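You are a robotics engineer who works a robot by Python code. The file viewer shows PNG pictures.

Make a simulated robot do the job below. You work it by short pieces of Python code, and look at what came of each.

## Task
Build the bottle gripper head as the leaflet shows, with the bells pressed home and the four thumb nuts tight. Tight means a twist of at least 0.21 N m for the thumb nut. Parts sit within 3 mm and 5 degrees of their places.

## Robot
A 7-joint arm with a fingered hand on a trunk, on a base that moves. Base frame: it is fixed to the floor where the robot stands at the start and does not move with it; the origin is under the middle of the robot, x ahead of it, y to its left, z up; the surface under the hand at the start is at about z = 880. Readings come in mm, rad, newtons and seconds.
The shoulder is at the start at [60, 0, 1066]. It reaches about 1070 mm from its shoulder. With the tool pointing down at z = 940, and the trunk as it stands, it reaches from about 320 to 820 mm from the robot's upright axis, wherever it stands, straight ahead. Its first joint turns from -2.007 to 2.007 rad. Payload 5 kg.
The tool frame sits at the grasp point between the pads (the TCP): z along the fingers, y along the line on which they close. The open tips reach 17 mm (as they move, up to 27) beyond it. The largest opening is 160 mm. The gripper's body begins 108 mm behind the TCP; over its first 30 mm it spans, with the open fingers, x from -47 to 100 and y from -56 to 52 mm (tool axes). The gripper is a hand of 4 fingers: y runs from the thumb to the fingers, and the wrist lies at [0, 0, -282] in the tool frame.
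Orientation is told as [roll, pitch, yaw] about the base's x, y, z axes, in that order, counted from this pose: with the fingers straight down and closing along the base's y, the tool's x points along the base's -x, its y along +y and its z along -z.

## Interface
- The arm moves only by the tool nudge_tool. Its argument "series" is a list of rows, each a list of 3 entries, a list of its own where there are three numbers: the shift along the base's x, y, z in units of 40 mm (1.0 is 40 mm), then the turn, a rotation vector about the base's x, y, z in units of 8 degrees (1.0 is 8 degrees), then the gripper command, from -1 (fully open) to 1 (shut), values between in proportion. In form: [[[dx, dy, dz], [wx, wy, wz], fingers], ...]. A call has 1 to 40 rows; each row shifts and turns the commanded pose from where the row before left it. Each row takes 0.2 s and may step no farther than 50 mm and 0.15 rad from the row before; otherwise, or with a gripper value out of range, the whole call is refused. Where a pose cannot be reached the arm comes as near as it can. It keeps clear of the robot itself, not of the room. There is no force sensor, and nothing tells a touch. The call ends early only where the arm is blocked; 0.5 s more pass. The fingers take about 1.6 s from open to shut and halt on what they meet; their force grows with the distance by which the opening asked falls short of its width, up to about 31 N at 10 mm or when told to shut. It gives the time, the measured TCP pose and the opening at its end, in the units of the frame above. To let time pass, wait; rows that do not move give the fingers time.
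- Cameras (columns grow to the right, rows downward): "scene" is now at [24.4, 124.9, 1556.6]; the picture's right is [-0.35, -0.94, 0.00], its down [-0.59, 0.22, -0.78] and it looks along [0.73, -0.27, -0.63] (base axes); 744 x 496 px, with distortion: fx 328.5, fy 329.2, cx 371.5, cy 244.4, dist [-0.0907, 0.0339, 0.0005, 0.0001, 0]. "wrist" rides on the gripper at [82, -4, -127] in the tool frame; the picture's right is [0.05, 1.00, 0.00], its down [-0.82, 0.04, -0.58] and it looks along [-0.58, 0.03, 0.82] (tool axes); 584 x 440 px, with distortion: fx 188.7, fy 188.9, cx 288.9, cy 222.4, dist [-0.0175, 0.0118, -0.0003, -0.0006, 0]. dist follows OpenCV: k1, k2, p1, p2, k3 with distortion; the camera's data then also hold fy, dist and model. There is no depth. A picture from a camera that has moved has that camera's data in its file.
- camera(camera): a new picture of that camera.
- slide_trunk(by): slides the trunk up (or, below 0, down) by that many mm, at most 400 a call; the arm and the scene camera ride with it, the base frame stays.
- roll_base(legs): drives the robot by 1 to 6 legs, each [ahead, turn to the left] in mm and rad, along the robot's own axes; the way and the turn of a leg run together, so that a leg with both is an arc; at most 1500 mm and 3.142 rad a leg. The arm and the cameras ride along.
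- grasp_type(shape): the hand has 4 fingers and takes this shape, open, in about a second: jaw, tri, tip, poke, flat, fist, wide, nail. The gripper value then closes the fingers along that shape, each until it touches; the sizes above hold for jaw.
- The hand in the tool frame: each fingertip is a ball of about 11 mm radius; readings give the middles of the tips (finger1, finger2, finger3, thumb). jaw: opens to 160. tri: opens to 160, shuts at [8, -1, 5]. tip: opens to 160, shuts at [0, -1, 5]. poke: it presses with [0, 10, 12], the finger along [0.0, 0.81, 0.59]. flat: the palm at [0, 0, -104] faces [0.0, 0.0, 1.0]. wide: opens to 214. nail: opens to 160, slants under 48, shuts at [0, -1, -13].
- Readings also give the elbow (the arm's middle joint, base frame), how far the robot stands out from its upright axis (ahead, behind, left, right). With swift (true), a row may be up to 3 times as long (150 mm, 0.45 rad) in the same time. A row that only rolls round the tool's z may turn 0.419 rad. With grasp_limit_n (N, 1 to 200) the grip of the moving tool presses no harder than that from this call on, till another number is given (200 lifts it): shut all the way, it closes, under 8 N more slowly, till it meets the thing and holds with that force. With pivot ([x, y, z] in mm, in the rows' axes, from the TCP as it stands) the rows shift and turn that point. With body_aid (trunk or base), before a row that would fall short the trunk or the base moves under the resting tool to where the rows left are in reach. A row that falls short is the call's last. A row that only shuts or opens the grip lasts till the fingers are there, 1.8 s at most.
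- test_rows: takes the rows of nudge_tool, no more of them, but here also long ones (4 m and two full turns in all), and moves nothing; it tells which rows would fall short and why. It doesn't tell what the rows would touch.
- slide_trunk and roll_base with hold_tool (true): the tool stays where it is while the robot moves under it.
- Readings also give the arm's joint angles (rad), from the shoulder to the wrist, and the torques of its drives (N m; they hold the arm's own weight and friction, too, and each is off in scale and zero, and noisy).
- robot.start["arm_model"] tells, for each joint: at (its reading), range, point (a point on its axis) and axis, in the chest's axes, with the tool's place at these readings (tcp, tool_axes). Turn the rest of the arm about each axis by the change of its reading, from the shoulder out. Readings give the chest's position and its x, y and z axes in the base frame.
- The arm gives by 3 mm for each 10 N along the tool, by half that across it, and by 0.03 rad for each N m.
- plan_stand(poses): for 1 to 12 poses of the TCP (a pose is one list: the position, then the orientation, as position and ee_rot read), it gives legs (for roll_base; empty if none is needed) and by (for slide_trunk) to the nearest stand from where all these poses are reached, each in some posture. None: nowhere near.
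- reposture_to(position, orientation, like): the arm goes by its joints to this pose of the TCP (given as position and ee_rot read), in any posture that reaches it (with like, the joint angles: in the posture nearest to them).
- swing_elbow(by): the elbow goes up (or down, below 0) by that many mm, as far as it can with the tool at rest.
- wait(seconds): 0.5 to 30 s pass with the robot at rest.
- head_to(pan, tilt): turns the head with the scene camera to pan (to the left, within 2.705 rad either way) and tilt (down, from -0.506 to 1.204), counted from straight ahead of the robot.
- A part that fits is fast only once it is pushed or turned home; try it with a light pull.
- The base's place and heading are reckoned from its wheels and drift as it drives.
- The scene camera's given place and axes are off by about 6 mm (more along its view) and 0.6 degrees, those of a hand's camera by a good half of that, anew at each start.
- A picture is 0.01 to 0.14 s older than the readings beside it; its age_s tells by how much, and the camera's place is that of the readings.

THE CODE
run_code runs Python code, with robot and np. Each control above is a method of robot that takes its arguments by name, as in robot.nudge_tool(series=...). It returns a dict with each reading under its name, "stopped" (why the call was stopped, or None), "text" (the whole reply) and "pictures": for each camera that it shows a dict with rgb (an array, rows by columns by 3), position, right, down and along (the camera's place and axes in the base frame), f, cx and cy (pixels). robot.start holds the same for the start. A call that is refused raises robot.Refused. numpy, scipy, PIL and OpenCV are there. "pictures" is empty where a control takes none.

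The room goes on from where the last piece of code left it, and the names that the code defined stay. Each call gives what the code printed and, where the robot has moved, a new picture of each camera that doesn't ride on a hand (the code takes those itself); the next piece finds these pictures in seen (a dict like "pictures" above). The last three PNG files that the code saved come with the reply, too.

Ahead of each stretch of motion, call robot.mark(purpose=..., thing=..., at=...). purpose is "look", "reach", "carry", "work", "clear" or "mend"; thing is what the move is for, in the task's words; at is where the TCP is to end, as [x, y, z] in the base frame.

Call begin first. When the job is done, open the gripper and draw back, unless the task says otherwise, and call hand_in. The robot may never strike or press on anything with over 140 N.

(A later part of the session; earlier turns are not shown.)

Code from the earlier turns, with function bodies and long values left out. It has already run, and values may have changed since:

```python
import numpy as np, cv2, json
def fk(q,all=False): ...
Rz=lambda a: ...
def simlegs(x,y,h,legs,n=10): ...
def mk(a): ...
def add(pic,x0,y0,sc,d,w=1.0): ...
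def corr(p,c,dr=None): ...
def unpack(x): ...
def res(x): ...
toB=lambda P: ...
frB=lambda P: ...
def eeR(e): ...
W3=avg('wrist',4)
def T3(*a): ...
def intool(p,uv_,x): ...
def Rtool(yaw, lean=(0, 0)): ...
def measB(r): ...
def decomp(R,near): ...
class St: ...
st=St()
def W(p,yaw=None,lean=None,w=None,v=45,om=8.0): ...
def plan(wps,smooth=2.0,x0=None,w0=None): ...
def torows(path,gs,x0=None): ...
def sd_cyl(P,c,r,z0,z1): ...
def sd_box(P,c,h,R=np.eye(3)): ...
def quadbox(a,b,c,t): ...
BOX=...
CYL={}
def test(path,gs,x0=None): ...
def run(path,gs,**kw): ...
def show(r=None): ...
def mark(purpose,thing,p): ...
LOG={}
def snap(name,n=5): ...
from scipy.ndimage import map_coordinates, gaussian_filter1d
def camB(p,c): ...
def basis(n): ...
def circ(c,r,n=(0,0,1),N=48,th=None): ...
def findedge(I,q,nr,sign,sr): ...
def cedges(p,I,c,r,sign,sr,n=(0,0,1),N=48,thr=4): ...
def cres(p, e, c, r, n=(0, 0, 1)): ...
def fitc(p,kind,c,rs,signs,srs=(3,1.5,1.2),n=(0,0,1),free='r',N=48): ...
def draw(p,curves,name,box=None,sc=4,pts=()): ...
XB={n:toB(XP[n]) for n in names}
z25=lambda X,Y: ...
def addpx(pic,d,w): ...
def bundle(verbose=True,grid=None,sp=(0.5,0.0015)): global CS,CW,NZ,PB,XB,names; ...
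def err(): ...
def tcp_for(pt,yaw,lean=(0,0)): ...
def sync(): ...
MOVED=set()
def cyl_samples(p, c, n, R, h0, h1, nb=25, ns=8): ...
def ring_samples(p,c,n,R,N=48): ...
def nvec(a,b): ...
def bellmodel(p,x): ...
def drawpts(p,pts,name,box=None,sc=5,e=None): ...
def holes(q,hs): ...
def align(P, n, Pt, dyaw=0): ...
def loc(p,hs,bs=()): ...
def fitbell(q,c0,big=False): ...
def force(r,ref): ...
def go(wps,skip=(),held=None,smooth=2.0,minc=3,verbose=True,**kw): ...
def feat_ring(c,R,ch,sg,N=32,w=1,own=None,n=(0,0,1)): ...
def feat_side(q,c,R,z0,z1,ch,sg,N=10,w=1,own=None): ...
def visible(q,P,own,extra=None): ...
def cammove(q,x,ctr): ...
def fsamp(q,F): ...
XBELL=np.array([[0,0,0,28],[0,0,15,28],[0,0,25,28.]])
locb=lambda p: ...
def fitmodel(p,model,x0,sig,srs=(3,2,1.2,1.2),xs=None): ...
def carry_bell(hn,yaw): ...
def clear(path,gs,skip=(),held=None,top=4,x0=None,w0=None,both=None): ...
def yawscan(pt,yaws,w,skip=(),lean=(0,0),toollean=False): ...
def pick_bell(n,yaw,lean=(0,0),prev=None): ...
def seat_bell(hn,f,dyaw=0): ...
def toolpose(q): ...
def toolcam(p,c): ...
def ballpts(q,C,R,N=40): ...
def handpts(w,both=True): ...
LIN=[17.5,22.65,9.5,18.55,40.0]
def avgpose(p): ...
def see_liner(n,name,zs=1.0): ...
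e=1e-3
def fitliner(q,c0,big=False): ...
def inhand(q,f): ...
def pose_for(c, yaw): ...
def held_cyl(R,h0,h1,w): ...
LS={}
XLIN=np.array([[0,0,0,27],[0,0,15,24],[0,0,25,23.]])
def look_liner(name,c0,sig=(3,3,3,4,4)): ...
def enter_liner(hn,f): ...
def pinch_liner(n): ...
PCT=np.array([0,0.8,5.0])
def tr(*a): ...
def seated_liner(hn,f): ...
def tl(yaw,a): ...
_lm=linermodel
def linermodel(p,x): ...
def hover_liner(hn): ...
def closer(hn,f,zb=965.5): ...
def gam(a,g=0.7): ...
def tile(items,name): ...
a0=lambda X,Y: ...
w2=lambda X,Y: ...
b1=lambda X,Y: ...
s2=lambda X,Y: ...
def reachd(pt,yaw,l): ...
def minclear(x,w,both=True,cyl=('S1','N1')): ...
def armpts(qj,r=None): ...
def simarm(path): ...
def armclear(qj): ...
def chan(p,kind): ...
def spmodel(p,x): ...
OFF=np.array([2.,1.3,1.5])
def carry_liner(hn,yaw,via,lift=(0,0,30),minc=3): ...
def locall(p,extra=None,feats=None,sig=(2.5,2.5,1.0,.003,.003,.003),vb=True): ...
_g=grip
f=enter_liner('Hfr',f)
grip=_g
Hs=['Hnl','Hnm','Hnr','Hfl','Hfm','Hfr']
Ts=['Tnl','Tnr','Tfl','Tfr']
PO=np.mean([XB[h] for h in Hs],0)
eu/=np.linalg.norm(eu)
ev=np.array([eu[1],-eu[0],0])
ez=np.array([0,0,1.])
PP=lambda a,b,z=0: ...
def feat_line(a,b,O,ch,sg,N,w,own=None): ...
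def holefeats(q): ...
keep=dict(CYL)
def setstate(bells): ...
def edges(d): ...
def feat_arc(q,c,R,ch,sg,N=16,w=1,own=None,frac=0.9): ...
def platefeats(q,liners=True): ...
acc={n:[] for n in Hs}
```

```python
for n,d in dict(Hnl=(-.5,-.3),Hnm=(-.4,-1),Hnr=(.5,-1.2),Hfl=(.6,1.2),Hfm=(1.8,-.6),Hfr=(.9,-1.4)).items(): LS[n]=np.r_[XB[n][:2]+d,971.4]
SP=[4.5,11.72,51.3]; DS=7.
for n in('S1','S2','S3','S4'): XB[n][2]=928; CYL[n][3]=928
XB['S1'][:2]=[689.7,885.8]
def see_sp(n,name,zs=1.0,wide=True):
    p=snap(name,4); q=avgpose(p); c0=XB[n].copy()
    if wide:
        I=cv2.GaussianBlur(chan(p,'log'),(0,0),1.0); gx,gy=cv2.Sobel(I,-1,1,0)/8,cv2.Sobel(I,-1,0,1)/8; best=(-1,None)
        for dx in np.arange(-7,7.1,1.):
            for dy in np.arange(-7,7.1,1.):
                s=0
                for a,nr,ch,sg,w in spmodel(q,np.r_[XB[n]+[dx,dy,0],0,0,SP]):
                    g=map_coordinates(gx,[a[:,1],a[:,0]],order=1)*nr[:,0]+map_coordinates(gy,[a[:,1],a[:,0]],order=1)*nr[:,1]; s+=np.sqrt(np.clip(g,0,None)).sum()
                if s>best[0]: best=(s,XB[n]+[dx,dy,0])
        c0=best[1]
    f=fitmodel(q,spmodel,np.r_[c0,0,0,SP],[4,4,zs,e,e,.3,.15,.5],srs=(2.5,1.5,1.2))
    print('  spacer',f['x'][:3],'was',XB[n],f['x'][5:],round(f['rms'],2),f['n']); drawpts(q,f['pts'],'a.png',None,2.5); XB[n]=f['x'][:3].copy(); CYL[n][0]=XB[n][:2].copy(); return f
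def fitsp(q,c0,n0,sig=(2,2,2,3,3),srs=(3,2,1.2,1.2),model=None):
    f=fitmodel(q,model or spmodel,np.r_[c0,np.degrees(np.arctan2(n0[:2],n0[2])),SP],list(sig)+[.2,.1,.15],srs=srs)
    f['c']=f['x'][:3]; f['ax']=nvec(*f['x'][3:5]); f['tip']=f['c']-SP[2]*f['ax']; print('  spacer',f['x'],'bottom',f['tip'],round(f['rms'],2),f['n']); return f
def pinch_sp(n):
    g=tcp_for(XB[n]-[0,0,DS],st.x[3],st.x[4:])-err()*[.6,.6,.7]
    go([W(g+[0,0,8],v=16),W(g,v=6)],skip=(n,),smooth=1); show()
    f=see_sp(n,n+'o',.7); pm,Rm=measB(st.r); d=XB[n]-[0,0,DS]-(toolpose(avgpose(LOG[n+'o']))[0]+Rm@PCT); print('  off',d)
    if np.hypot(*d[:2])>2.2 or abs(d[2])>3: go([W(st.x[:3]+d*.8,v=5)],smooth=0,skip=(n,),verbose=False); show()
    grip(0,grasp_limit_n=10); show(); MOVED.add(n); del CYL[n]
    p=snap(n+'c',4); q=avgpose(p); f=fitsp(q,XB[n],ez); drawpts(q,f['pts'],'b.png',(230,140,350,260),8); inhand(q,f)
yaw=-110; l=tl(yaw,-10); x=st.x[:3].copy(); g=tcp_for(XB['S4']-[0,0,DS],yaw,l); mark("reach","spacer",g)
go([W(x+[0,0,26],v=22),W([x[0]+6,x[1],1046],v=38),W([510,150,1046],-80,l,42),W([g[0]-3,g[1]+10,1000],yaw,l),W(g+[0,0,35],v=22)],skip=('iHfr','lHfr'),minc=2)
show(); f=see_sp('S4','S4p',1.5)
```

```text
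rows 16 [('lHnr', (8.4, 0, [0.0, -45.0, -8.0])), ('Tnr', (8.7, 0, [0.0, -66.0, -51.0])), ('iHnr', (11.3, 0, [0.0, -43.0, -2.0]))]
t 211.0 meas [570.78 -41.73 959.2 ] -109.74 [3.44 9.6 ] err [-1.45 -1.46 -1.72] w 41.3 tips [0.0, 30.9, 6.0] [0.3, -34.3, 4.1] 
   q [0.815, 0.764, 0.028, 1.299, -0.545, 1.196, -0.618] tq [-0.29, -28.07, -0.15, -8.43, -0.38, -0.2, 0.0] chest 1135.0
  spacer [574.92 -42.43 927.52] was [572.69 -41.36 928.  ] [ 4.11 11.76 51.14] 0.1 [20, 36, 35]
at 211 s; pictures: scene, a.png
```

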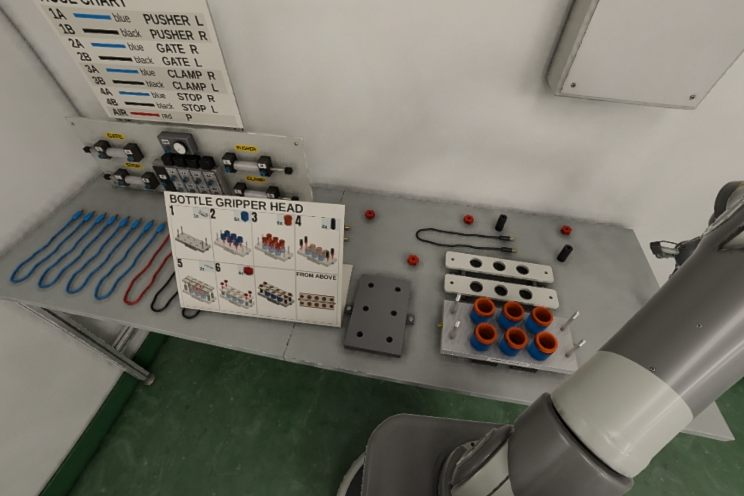

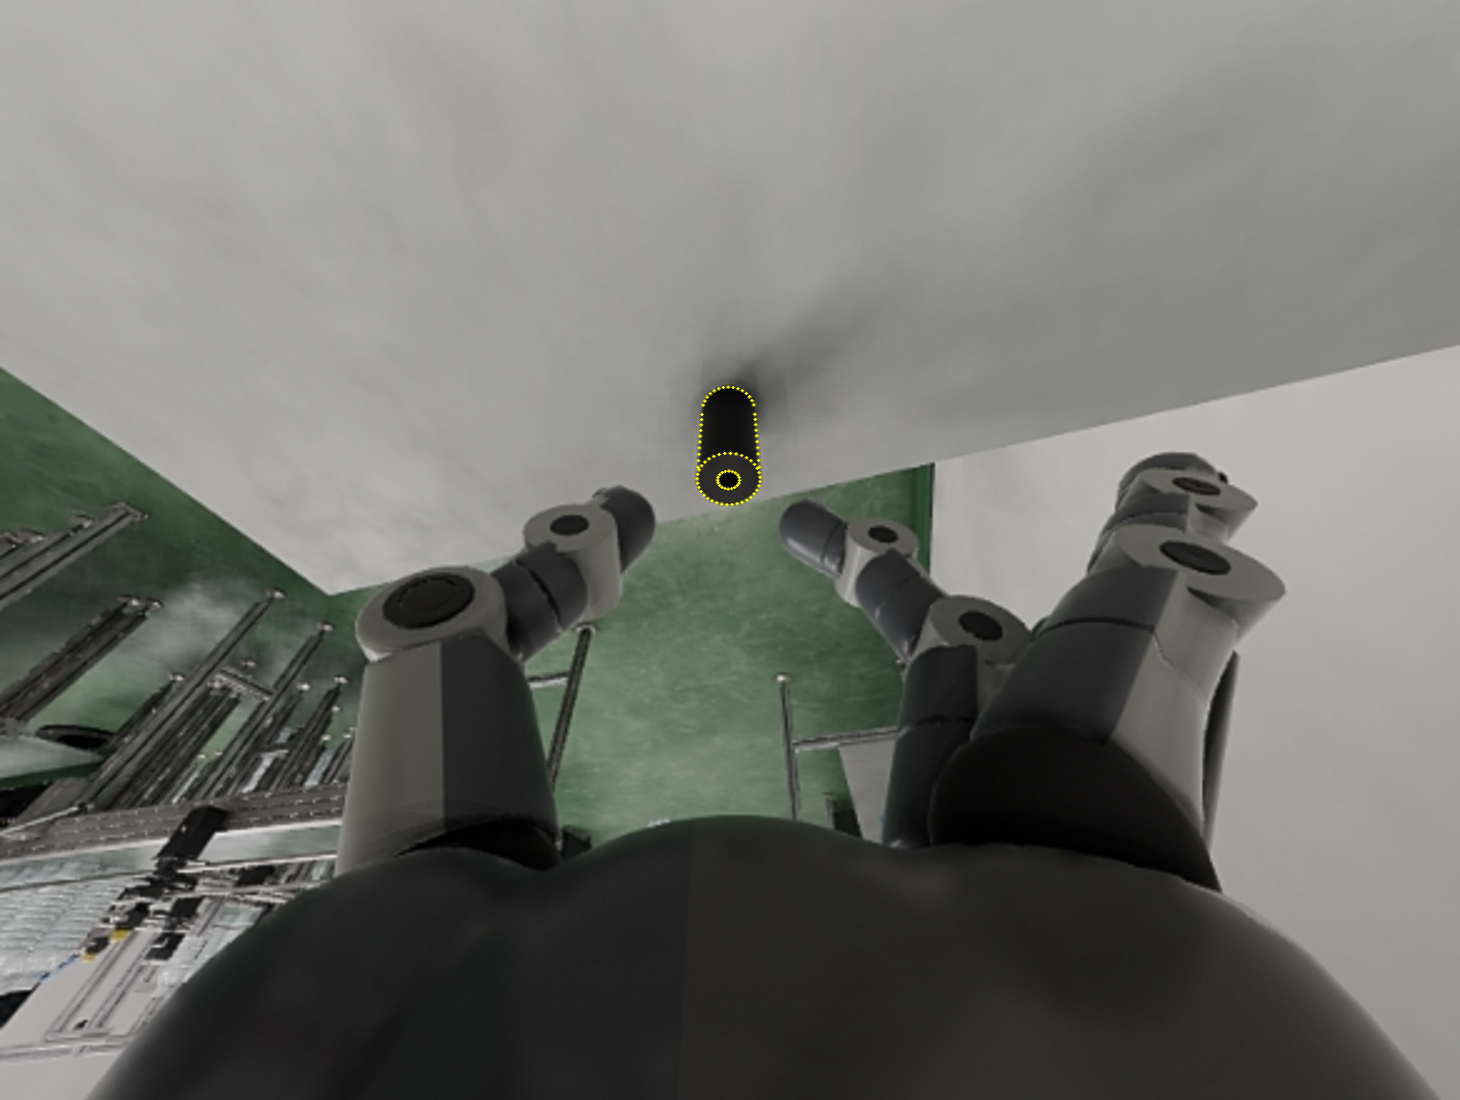

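```python
pinch_sp('S4')
XSP=np.array([[0,0,0,16],[-2,0,15,15],[-5,0,30,15],[-7,0,42,15.]])
def hover_sp(t,tag='h'):
    ex=np.array([np.r_[st.hc-st.hn*h,15] for h in(0,12,24,36,46)])
    p=snap('s'+t+tag,5); q=locall(p,ex); pm,Rm=toolpose(q); f=fitsp(q,pm+Rm@st.hc,Rm@st.hn,sig=(1.5,1.5,1,2,2)); inhand(q,f); f['et']=pm-st.x[:3]; print('  stud',XB[t],'miss',f['tip']-XB[t],'et',f['et'])
    drawpts(q,np.vstack([q['pts'],f['pts']]),'a.png',(130,30,450,290),4.6); return f
def carry_sp(t,yaw,via,lift=(0,0,30),minc=3):
    g,l=pose_for(XB[t]+[0,0,SP[2]+7],yaw); g=g+OFF; x=st.x[:3].copy(); print(g,l)
    mark("carry","spacer",g-[0,0,87])
    go([W(x+lift,v=20)]+via+[W(g+[2,0,22],yaw,l,v=30),W(g+[0,0,8],v=12),W(g,v=6)],held=held_cyl(12,0,51,23),skip=('bench',),minc=minc)
    show(); return hover_sp(t)
f=carry_sp('Tnr',-139,[W([540,20,1020],v=42),W([425,190,1085],-135,pose_for([0,0,0],-135)[1])])
```

```text
rows 4 [('bench', (32.4, 3, [0.0, -34.0, 4.0])), ('S3', (156.9, 3, [82.0, -4.0, -127.0])), ('wallbox', (173.0, 0, [0.0, 0.0, -290.0]))]
t 212.1 meas [574.48 -40.51 924.4 ] -109.74 [3.44 9.6 ] err [-0.85 -0.05 -2.25] w 41.3 tips [0.0, 30.9, 6.0] [0.3, -34.3, 4.1] 
   q [0.808, 0.812, 0.024, 1.307, -0.531, 1.131, -0.579] tq [0.34, -27.32, -0.29, -8.52, -0.33, -0.15, -0.01] chest 1135.0
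  spacer [574.6  -41.34 927.26] was [574.92 -42.43 927.52] [ 4.07 11.74 51.06] 0.11 [20, 36, 35]
  off [ 0.16 -0.15  1.09]
t 213.8 meas [574.49 -40.79 924.3 ] -109.74 [3.44 9.6 ] err [-0.84 -0.33 -2.35] w 20.9 tips [-0.1, 21.0, 5.6] [0.0, -20.1, 3.3] 
   q [0.808, 0.812, 0.024, 1.307, -0.529, 1.131, -0.579] tq [-0.06, -28.05, -0.24, -8.56, -0.4, -0.1, 0.01] chest 1135.0
  spacer [576.92 -41.3  928.28   1.91   0.19   4.07  11.77  51.31] bottom [575.2  -41.47 877.01] 0.1 [20, 35, 30]
  in hand [-0.64  3.1  -4.26] [-0.16  0.03 -0.99]
[ 390.93  242.95 1058.56] [5.91 7.41]
rows 16 [('Tnr', (8.8, 15, [2.0, 2.0, 40.0])), ('Tfr', (48.3, 15, [10.0, 5.0, 39.0])), ('lHnr', (52.0, 15, [10.0, -2.0, 38.0]))]
t 217.3 meas [ 391.03  242.08 1057.3 ] -139.01 [5.92 7.25] err [ 0.1  -0.87 -1.26] w 20.9 tips [-0.1, 21.0, 5.6] [0.0, -20.1, 3.3] 
   q [0.571, -0.058, 0.016, 2.227, -0.517, 1.185, 0.134] tq [0.08, -11.73, -0.77, -8.13, -0.42, -0.07, -0.08] chest 1135.0
  loc [-0.53  0.12  0.56] [ 2.54 -0.07  1.47] sd [0.24 0.27 0.22] 0.33 [14, 13, 15, 6, 7, 10, 24, 17, 5, 10, 24, 19, 4, 7, 15, 17, 20, 20]
  spacer [ 391.04  240.84 1061.31    0.36   -0.09    4.03   11.74   51.32] bottom [ 390.72  240.92 1010.01] 0.18 [20, 29, 32]
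  in hand [-0.49  3.16 -4.48] [-0.16  0.03 -0.99]
  stud [ 390.93  239.46 1003.16] miss [-0.21  1.46  6.85] et [-2.07  0.01 -1.84]
at 217 s; pictures: scene, b.png, a.png
```

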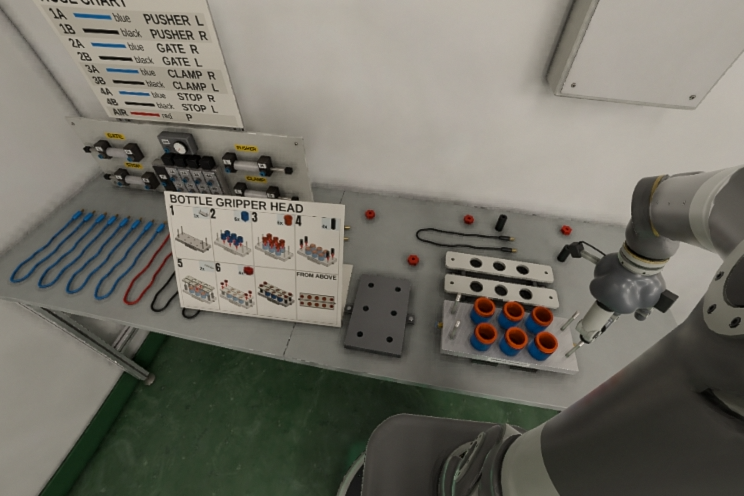

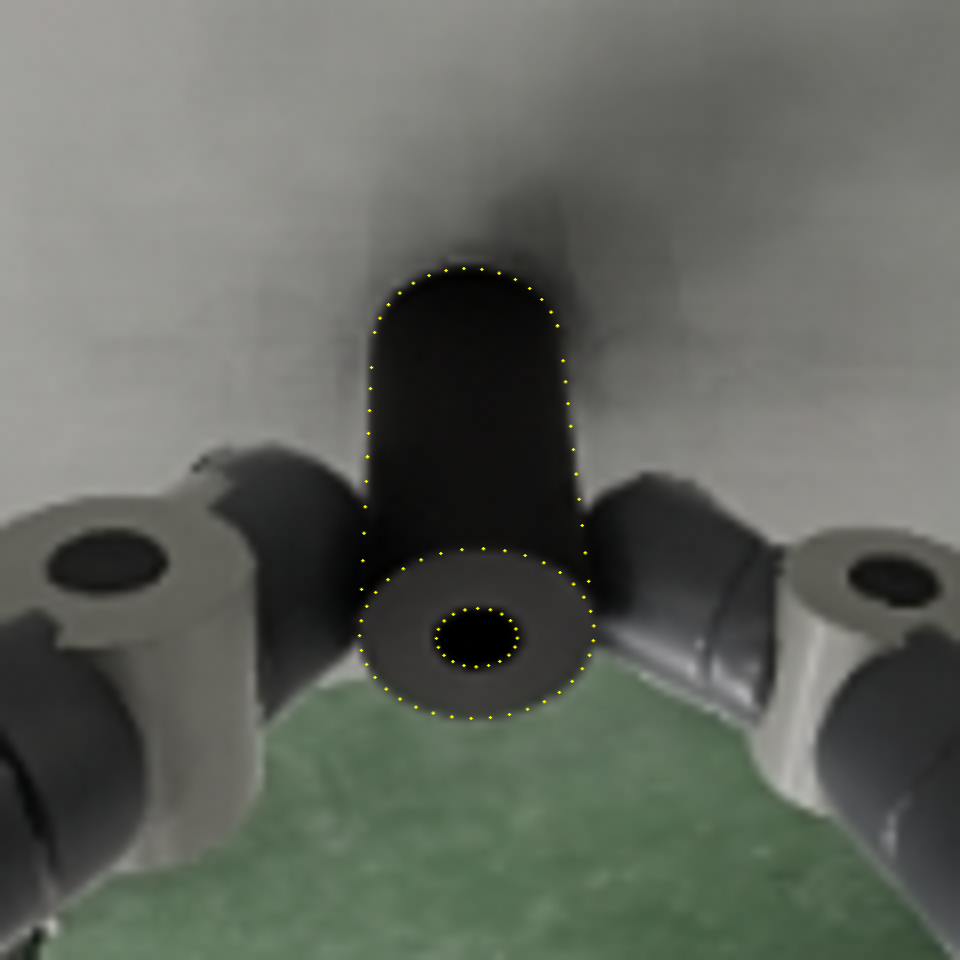

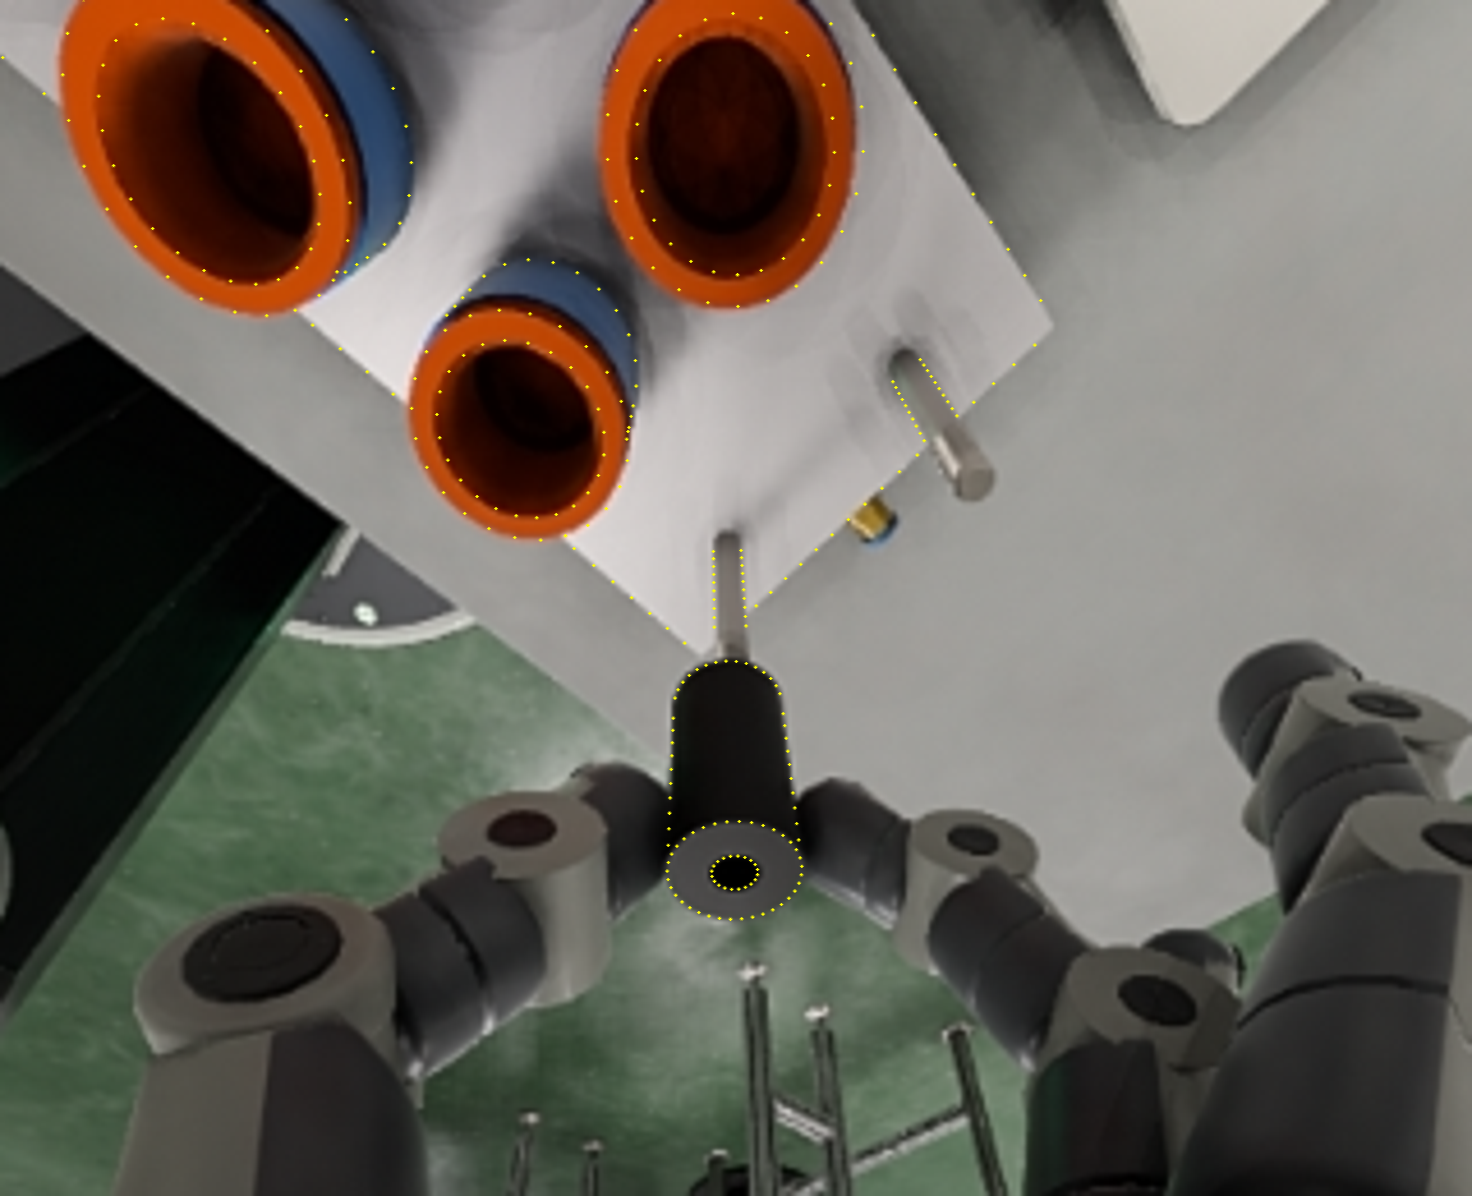

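```python
f=hover_sp('Tnr','h2')
from PIL import Image
Image.fromarray(robot.camera(camera='scene')['pictures']['scene']['rgb']).resize((1488,992),Image.LANCZOS).save('b.png')
print(CYL.keys(),BOX.keys())
```

```text
  loc [-0.53  0.13  0.55] [ 2.53 -0.01  1.41] sd [0.24 0.27 0.22] 0.32 [14, 13, 15, 6, 7, 10, 24, 17, 5, 10, 24, 19, 4, 7, 15, 17, 20, 20]
  spacer [ 391.14  240.91 1061.43    0.4    -0.1     4.02   11.73   51.33] bottom [ 390.78  241.   1010.14] 0.19 [20, 29, 32]
  in hand [-0.39  3.18 -4.63] [-0.16  0.03 -0.99]
  stud [ 390.93  239.46 1003.16] miss [-0.14  1.54  6.97] et [-2.06  0.01 -1.85]
dict_keys(['N1', 'N2', 'N3', 'N4', 'S1', 'S2', 'S3', 'Tfl', 'Tfr', 'Tnl', 'Tnr', 'iHfm', 'iHfl', 'iHfr', 'iHnr', 'iHnm', 'iHnl', 'lHnr', 'lHnm', 'lHnl', 'lHfl', 'lHfm', 'lHfr']) dict_keys(['bench', 'wall', 'leaflet', 'wallbox', 'panel', 'panelparts', 'plate', 'tray', 'leafprop', 'knob1', 'knob2', 'cable1', 'cable2', 'cable3'])
at 217 s; pictures: a.png, b.png
```

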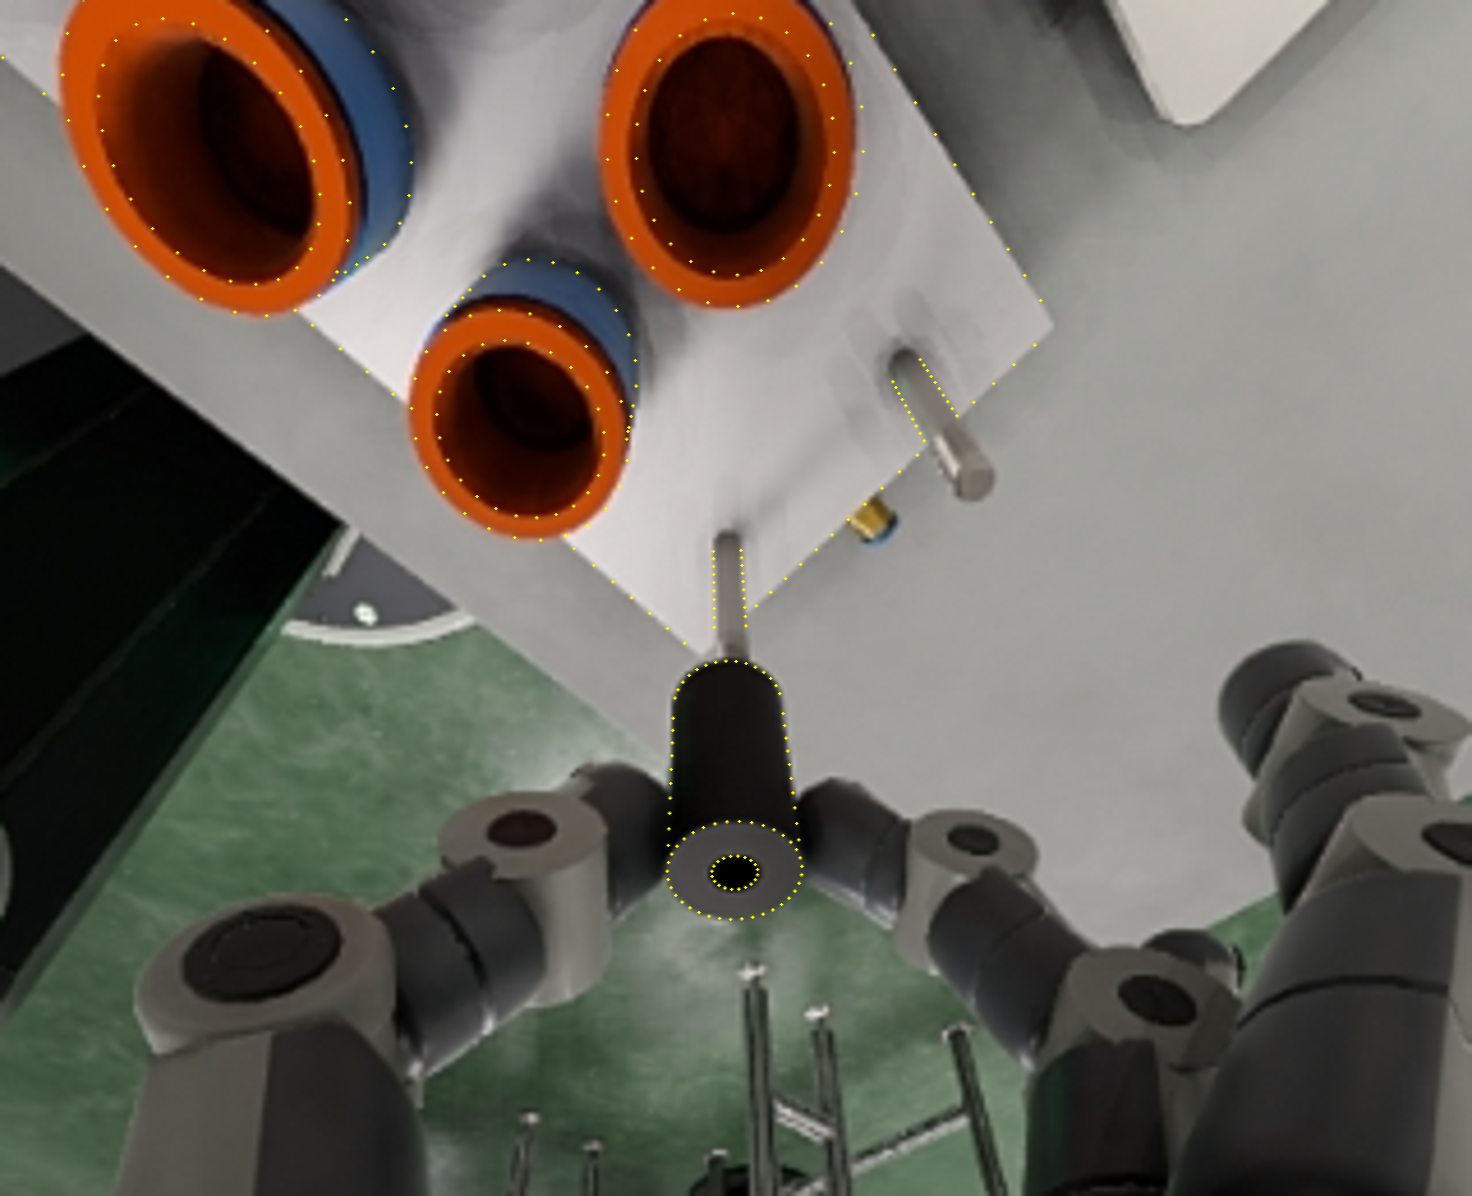

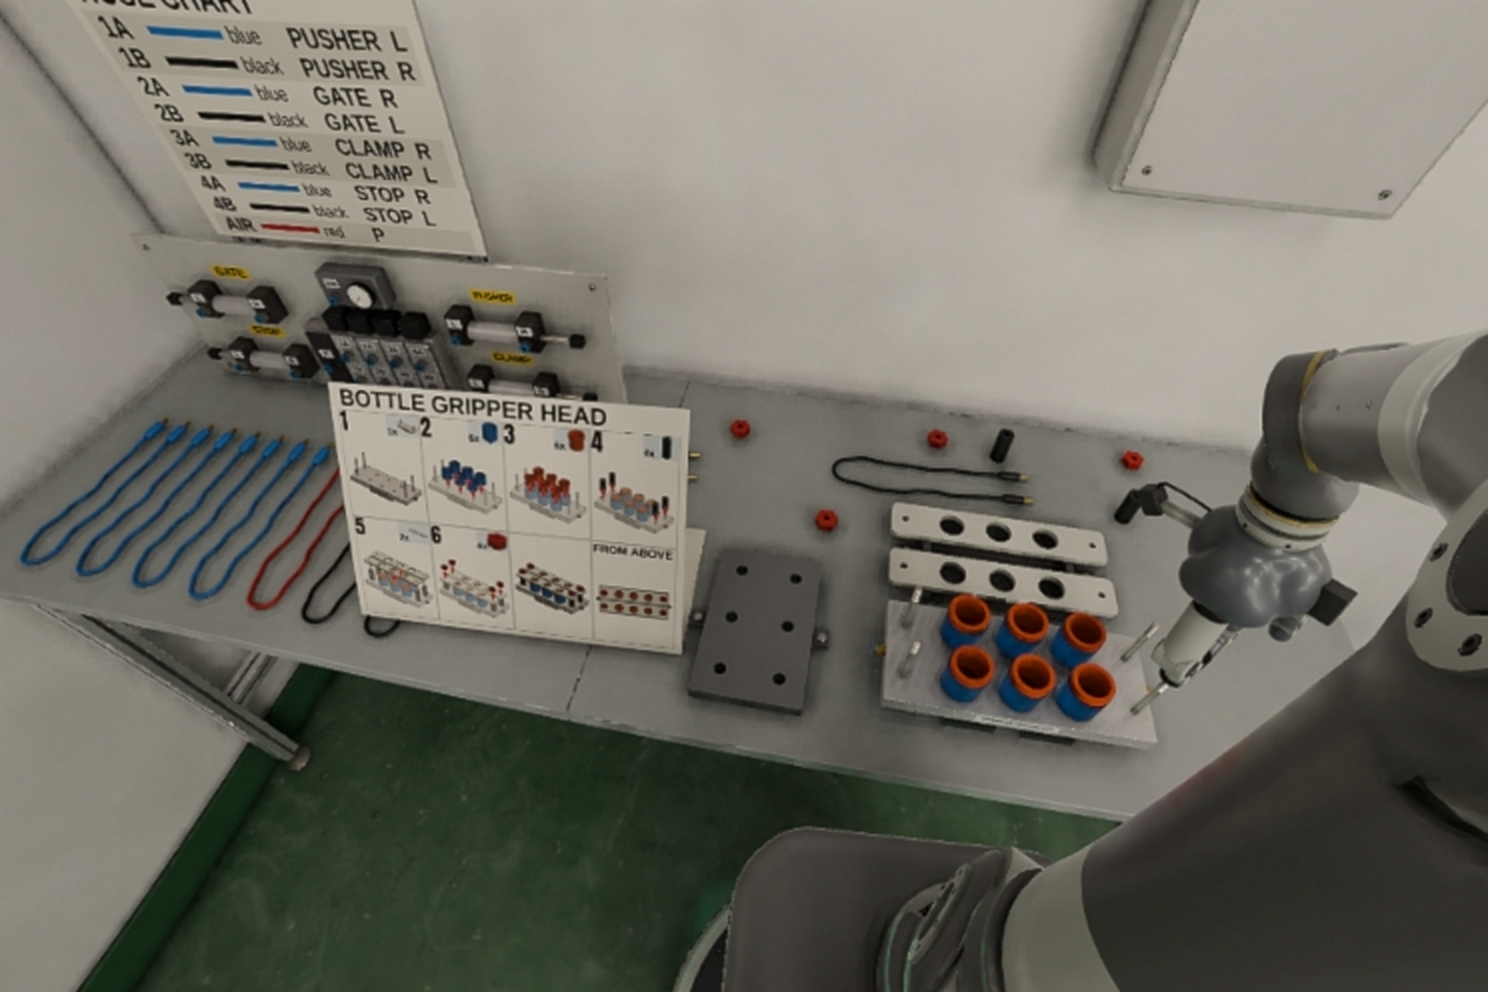

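```python
mark("carry","spacer",st.x[:3]-[0,0,87])
g,y,l=align(f['tip'],f['ax'],XB['Tnr']+[0,0,2.5]); print(g,y,l)
go([W(g,y,l,v=4)],smooth=0.6); show(); ref=st.r
f=hover_sp('Tnr','h3')
```

```text
[ 390.73  241.5  1054.08] -139.03129620315073 [5.51 7.51]
rows 2 [('Tnr', (34.3, 1, [0.0, -12.0, 4.0])), ('Tfr', (59.6, 1, [0.0, 10.0, 6.0])), ('lHnr', (71.0, 1, [0.0, -12.0, 4.0]))]
t 218.2 meas [ 390.37  241.06 1053.5 ] -139.11 [5.49 7.23] err [-0.37 -0.44 -0.58] w 20.9 tips [-0.1, 21.0, 5.6] [0.0, -20.1, 3.3] 
   q [0.574, -0.056, 0.01, 2.238, -0.504, 1.161, 0.136] tq [0.18, -11.75, -0.76, -8.18, -0.31, -0.07, -0.04] chest 1135.0
  loc [-1.76  0.67 -0.03] [ 1.82 -0.23 -0.2 ] sd [0.23 0.26 0.23] 0.37 [15, 13, 15, 5, 7, 10, 24, 15, 5, 10, 24, 18, 5, 7, 16, 16, 20, 20]
  spacer [ 390.78  239.51 1057.35   -0.13   -0.18    4.01   11.73   51.32] bottom [ 390.9   239.67 1006.05] 0.19 [20, 29, 32]
  in hand [-0.31  3.15 -4.75] [-0.16  0.03 -0.99]
  stud [ 390.93  239.46 1003.16] miss [-0.03  0.21  2.89] et [-2.23 -0.01 -1.57]
at 218 s; pictures: scene, a.png
```

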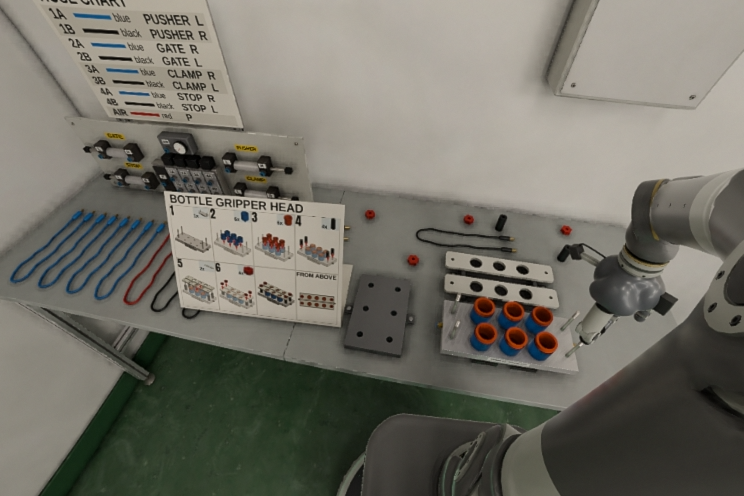

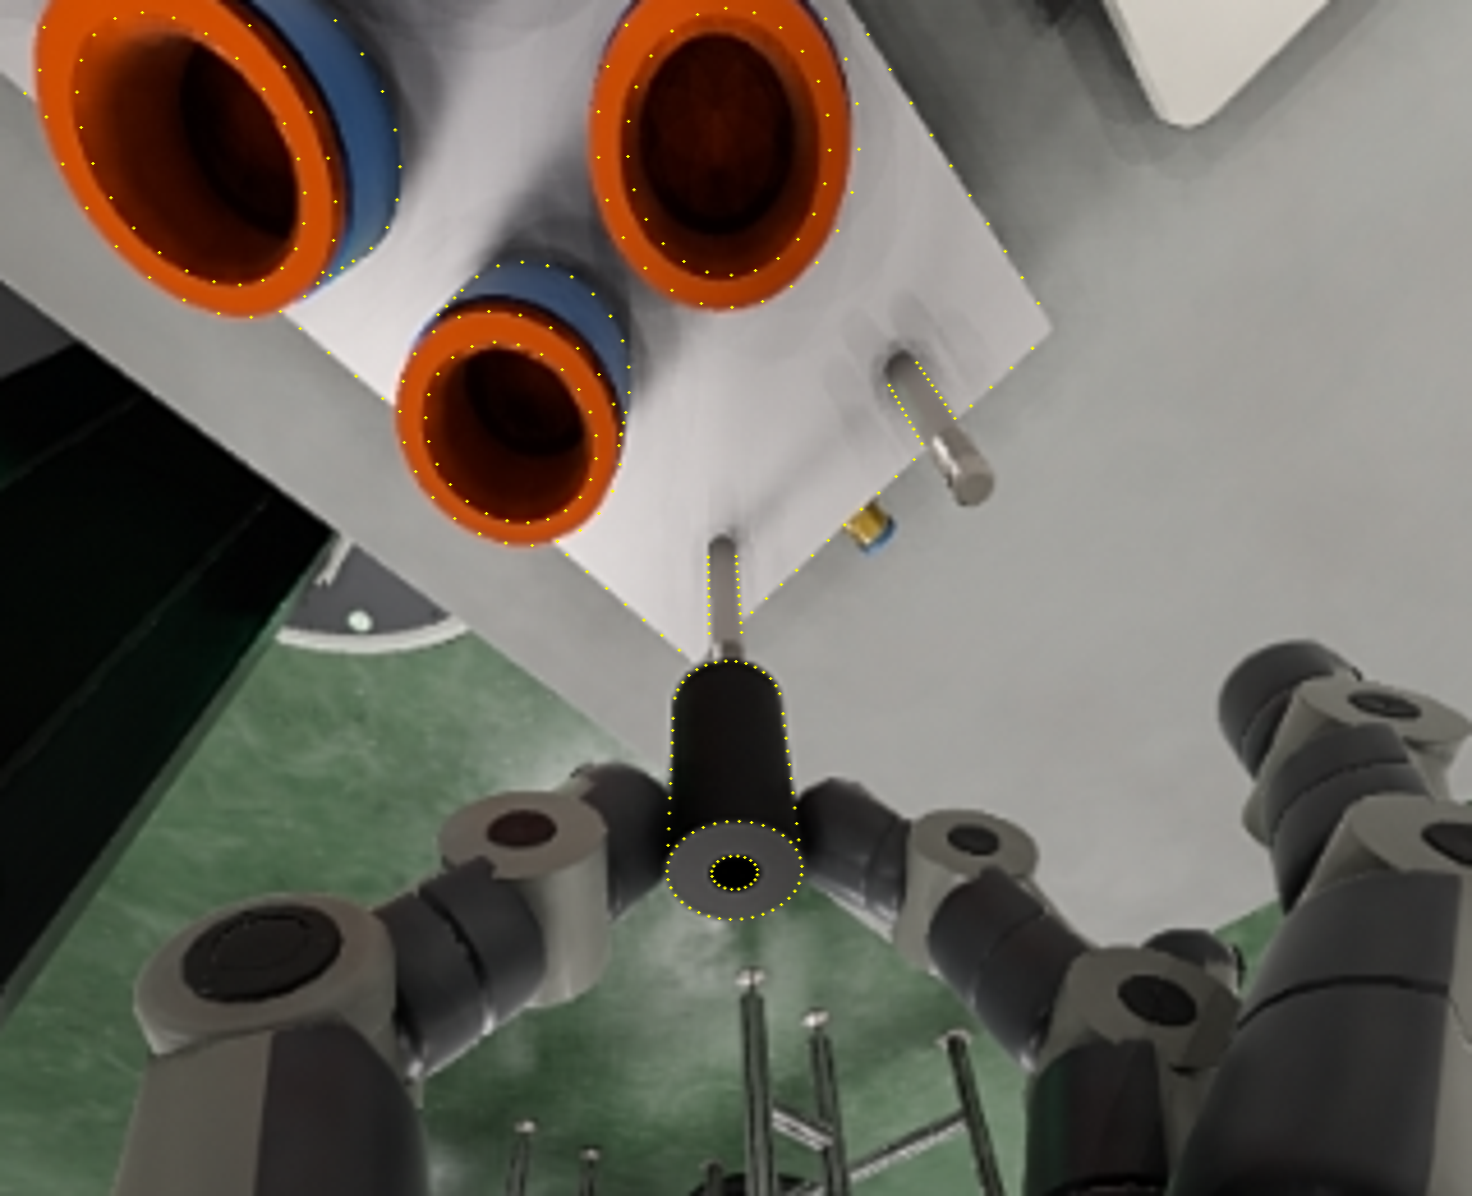

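```python
go([W(st.x[:3]+[0,-.15,-9],v=3)],smooth=0.6); show(); print(force(st.r,ref))
f=hover_sp('Tnr','h4')
```

```text
rows 4 [('Tnr', (25.5, 3, [0.0, -12.0, 4.0])), ('Tfr', (54.2, 3, [0.0, 17.0, -0.0])), ('lHnr', (62.8, 3, [0.0, -12.0, 4.0]))]
t 219.2 meas [ 389.27  240.31 1042.8 ] -139.11 [5.49 7.23] err [-1.47 -1.04 -2.28] w 20.9 tips [-0.1, 21.0, 5.6] [0.0, -20.1, 3.3] 
   q [0.574, -0.042, 0.007, 2.253, -0.497, 1.126, 0.148] tq [-0.77, -11.67, -0.13, -7.94, -0.45, 0.0, 0.04] chest 1135.0
[ 0.75  1.58 -0.27]
  loc [-1.12  0.32  0.09] [ 2.45 -0.5   1.25] sd [0.21 0.24 0.23] 0.38 [13, 13, 15, 7, 10, 24, 14, 3, 10, 24, 16, 4, 5, 15, 16, 19, 20]
  spacer [ 389.31  238.52 1047.34   -0.49   -0.49    3.99   11.73   51.32] bottom [389.75 238.96 996.05] 0.15 [20, 28, 32]
  in hand [-0.38  3.15 -4.78] [-0.16  0.03 -0.99]
  stud [ 390.93  239.46 1003.16] miss [-1.18 -0.5  -7.12] et [-3.65 -0.81 -2.62]
at 219 s; pictures: scene, a.png
```

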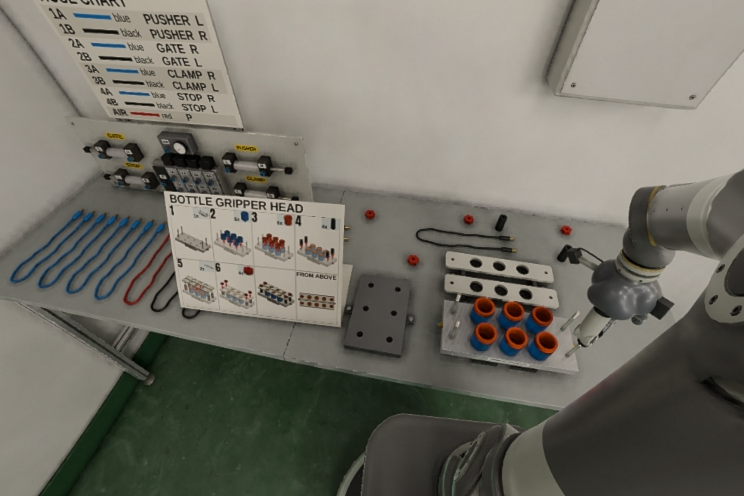

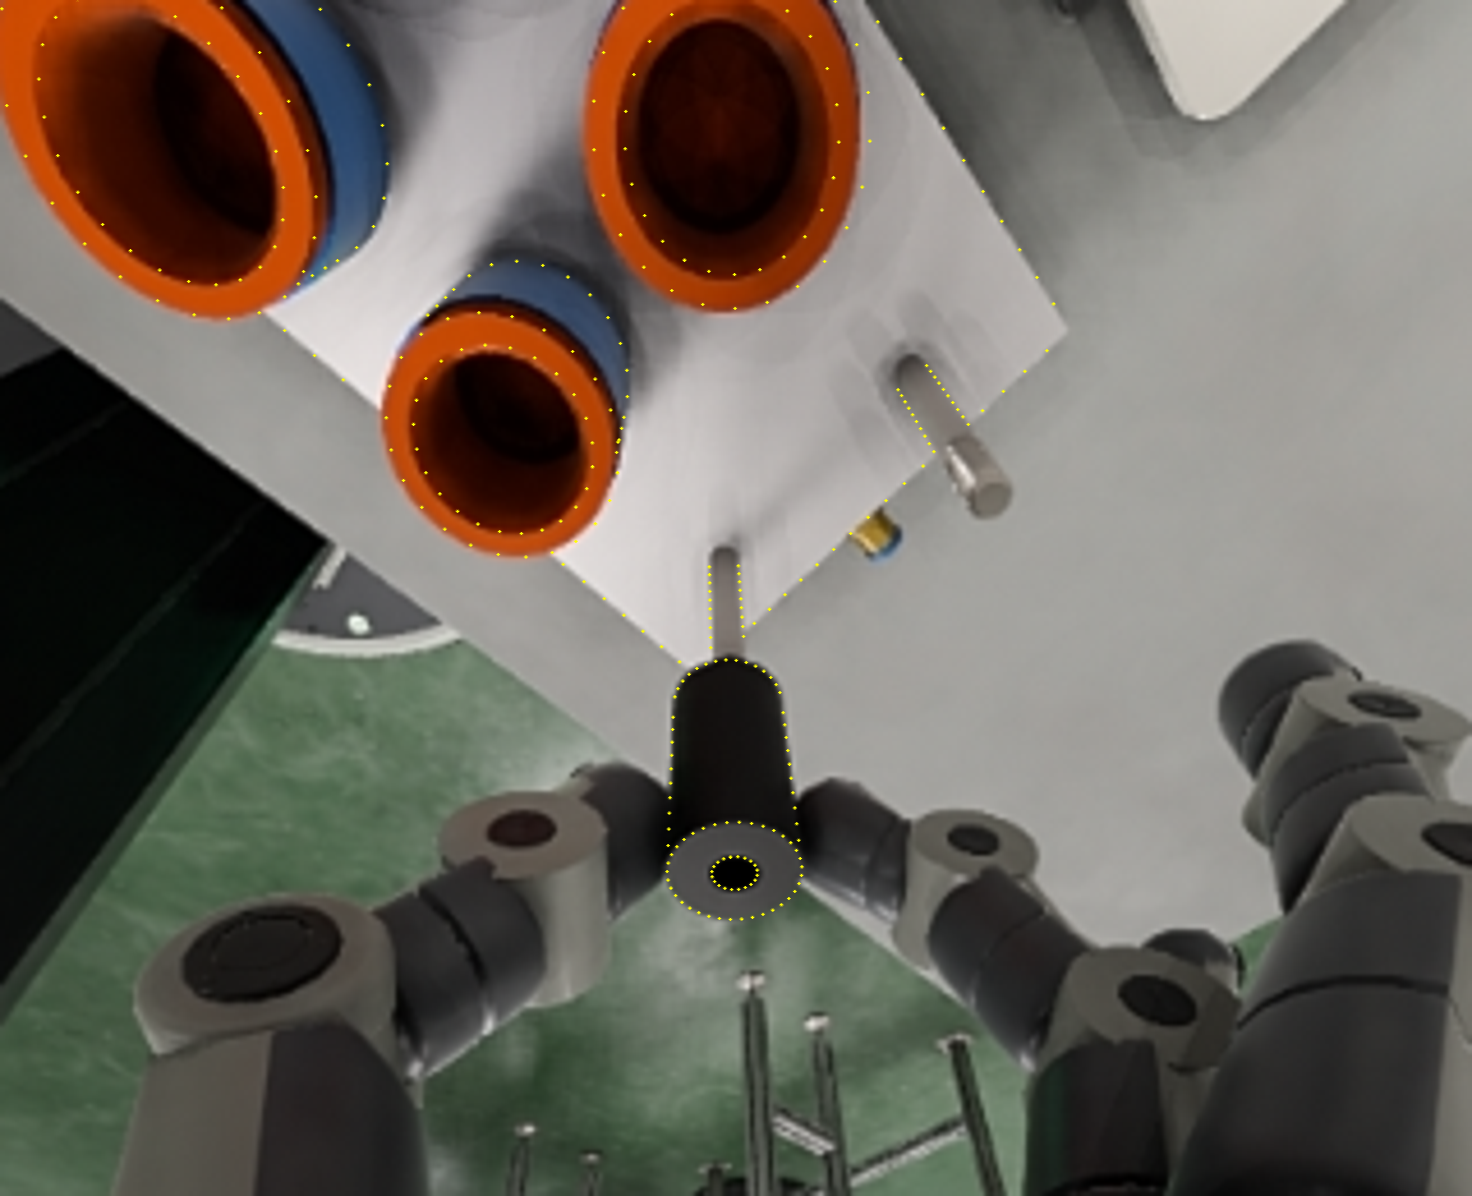

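```python
d=np.r_[XB['Tnr'][:2]-f['c'][:2]*.5-f['tip'][:2]*.5,0]*.7; print(d)
x=st.x[:3].copy()
go([W(x+d+[0,0,-15],v=8),W(x+d+[0,0,-62],v=12),W(x+d+[0,0,-72.5],v=5)],smooth=1,skip=('Tnr',)); show(); print(force(st.r,ref))
f=hover_sp('Tnr','h5')
```

```text
[0.98 0.51 0.  ]
rows 9 [('lHnr', (12.4, 8, [0.0, -24.0, -14.0])), ('iHnr', (16.2, 8, [0.0, -16.0, -2.0])), ('Tfr', (23.0, 8, [0.0, 40.0, -32.0]))]
t 221.5 meas [390.74 240.58 970.5 ] -139.11 [5.49 7.23] err [-0.97 -1.27 -2.08] w 20.6 tips [-0.1, 21.0, 5.6] [0.0, -20.1, 3.3] 
   q [0.565, 0.089, 0.002, 2.33, -0.463, 0.883, 0.284] tq [-0.21, -13.39, -0.44, -6.85, -0.34, -0.06, -0.01] chest 1135.0
[-2.84  3.02  5.09]
  loc [-0.63 -0.24 -0.31] [-1.04 -2.76 -1.96] sd [0.1  0.09 0.16] 0.39 [12, 9, 7, 10, 22, 19, 6, 10, 24, 19, 15, 14, 20]
  spacer [391.18 238.76 973.92  -0.06  -0.27   4.26  11.68  51.32] bottom [391.23 239.01 922.62] 0.17 [19, 31, 31]
  in hand [-0.29  3.2  -4.62] [-0.16  0.04 -0.99]
  stud [ 390.93  239.46 1003.16] miss [  0.31  -0.45 -80.55] et [-2.84 -1.07 -3.38]
at 221 s; pictures: scene, a.png
```

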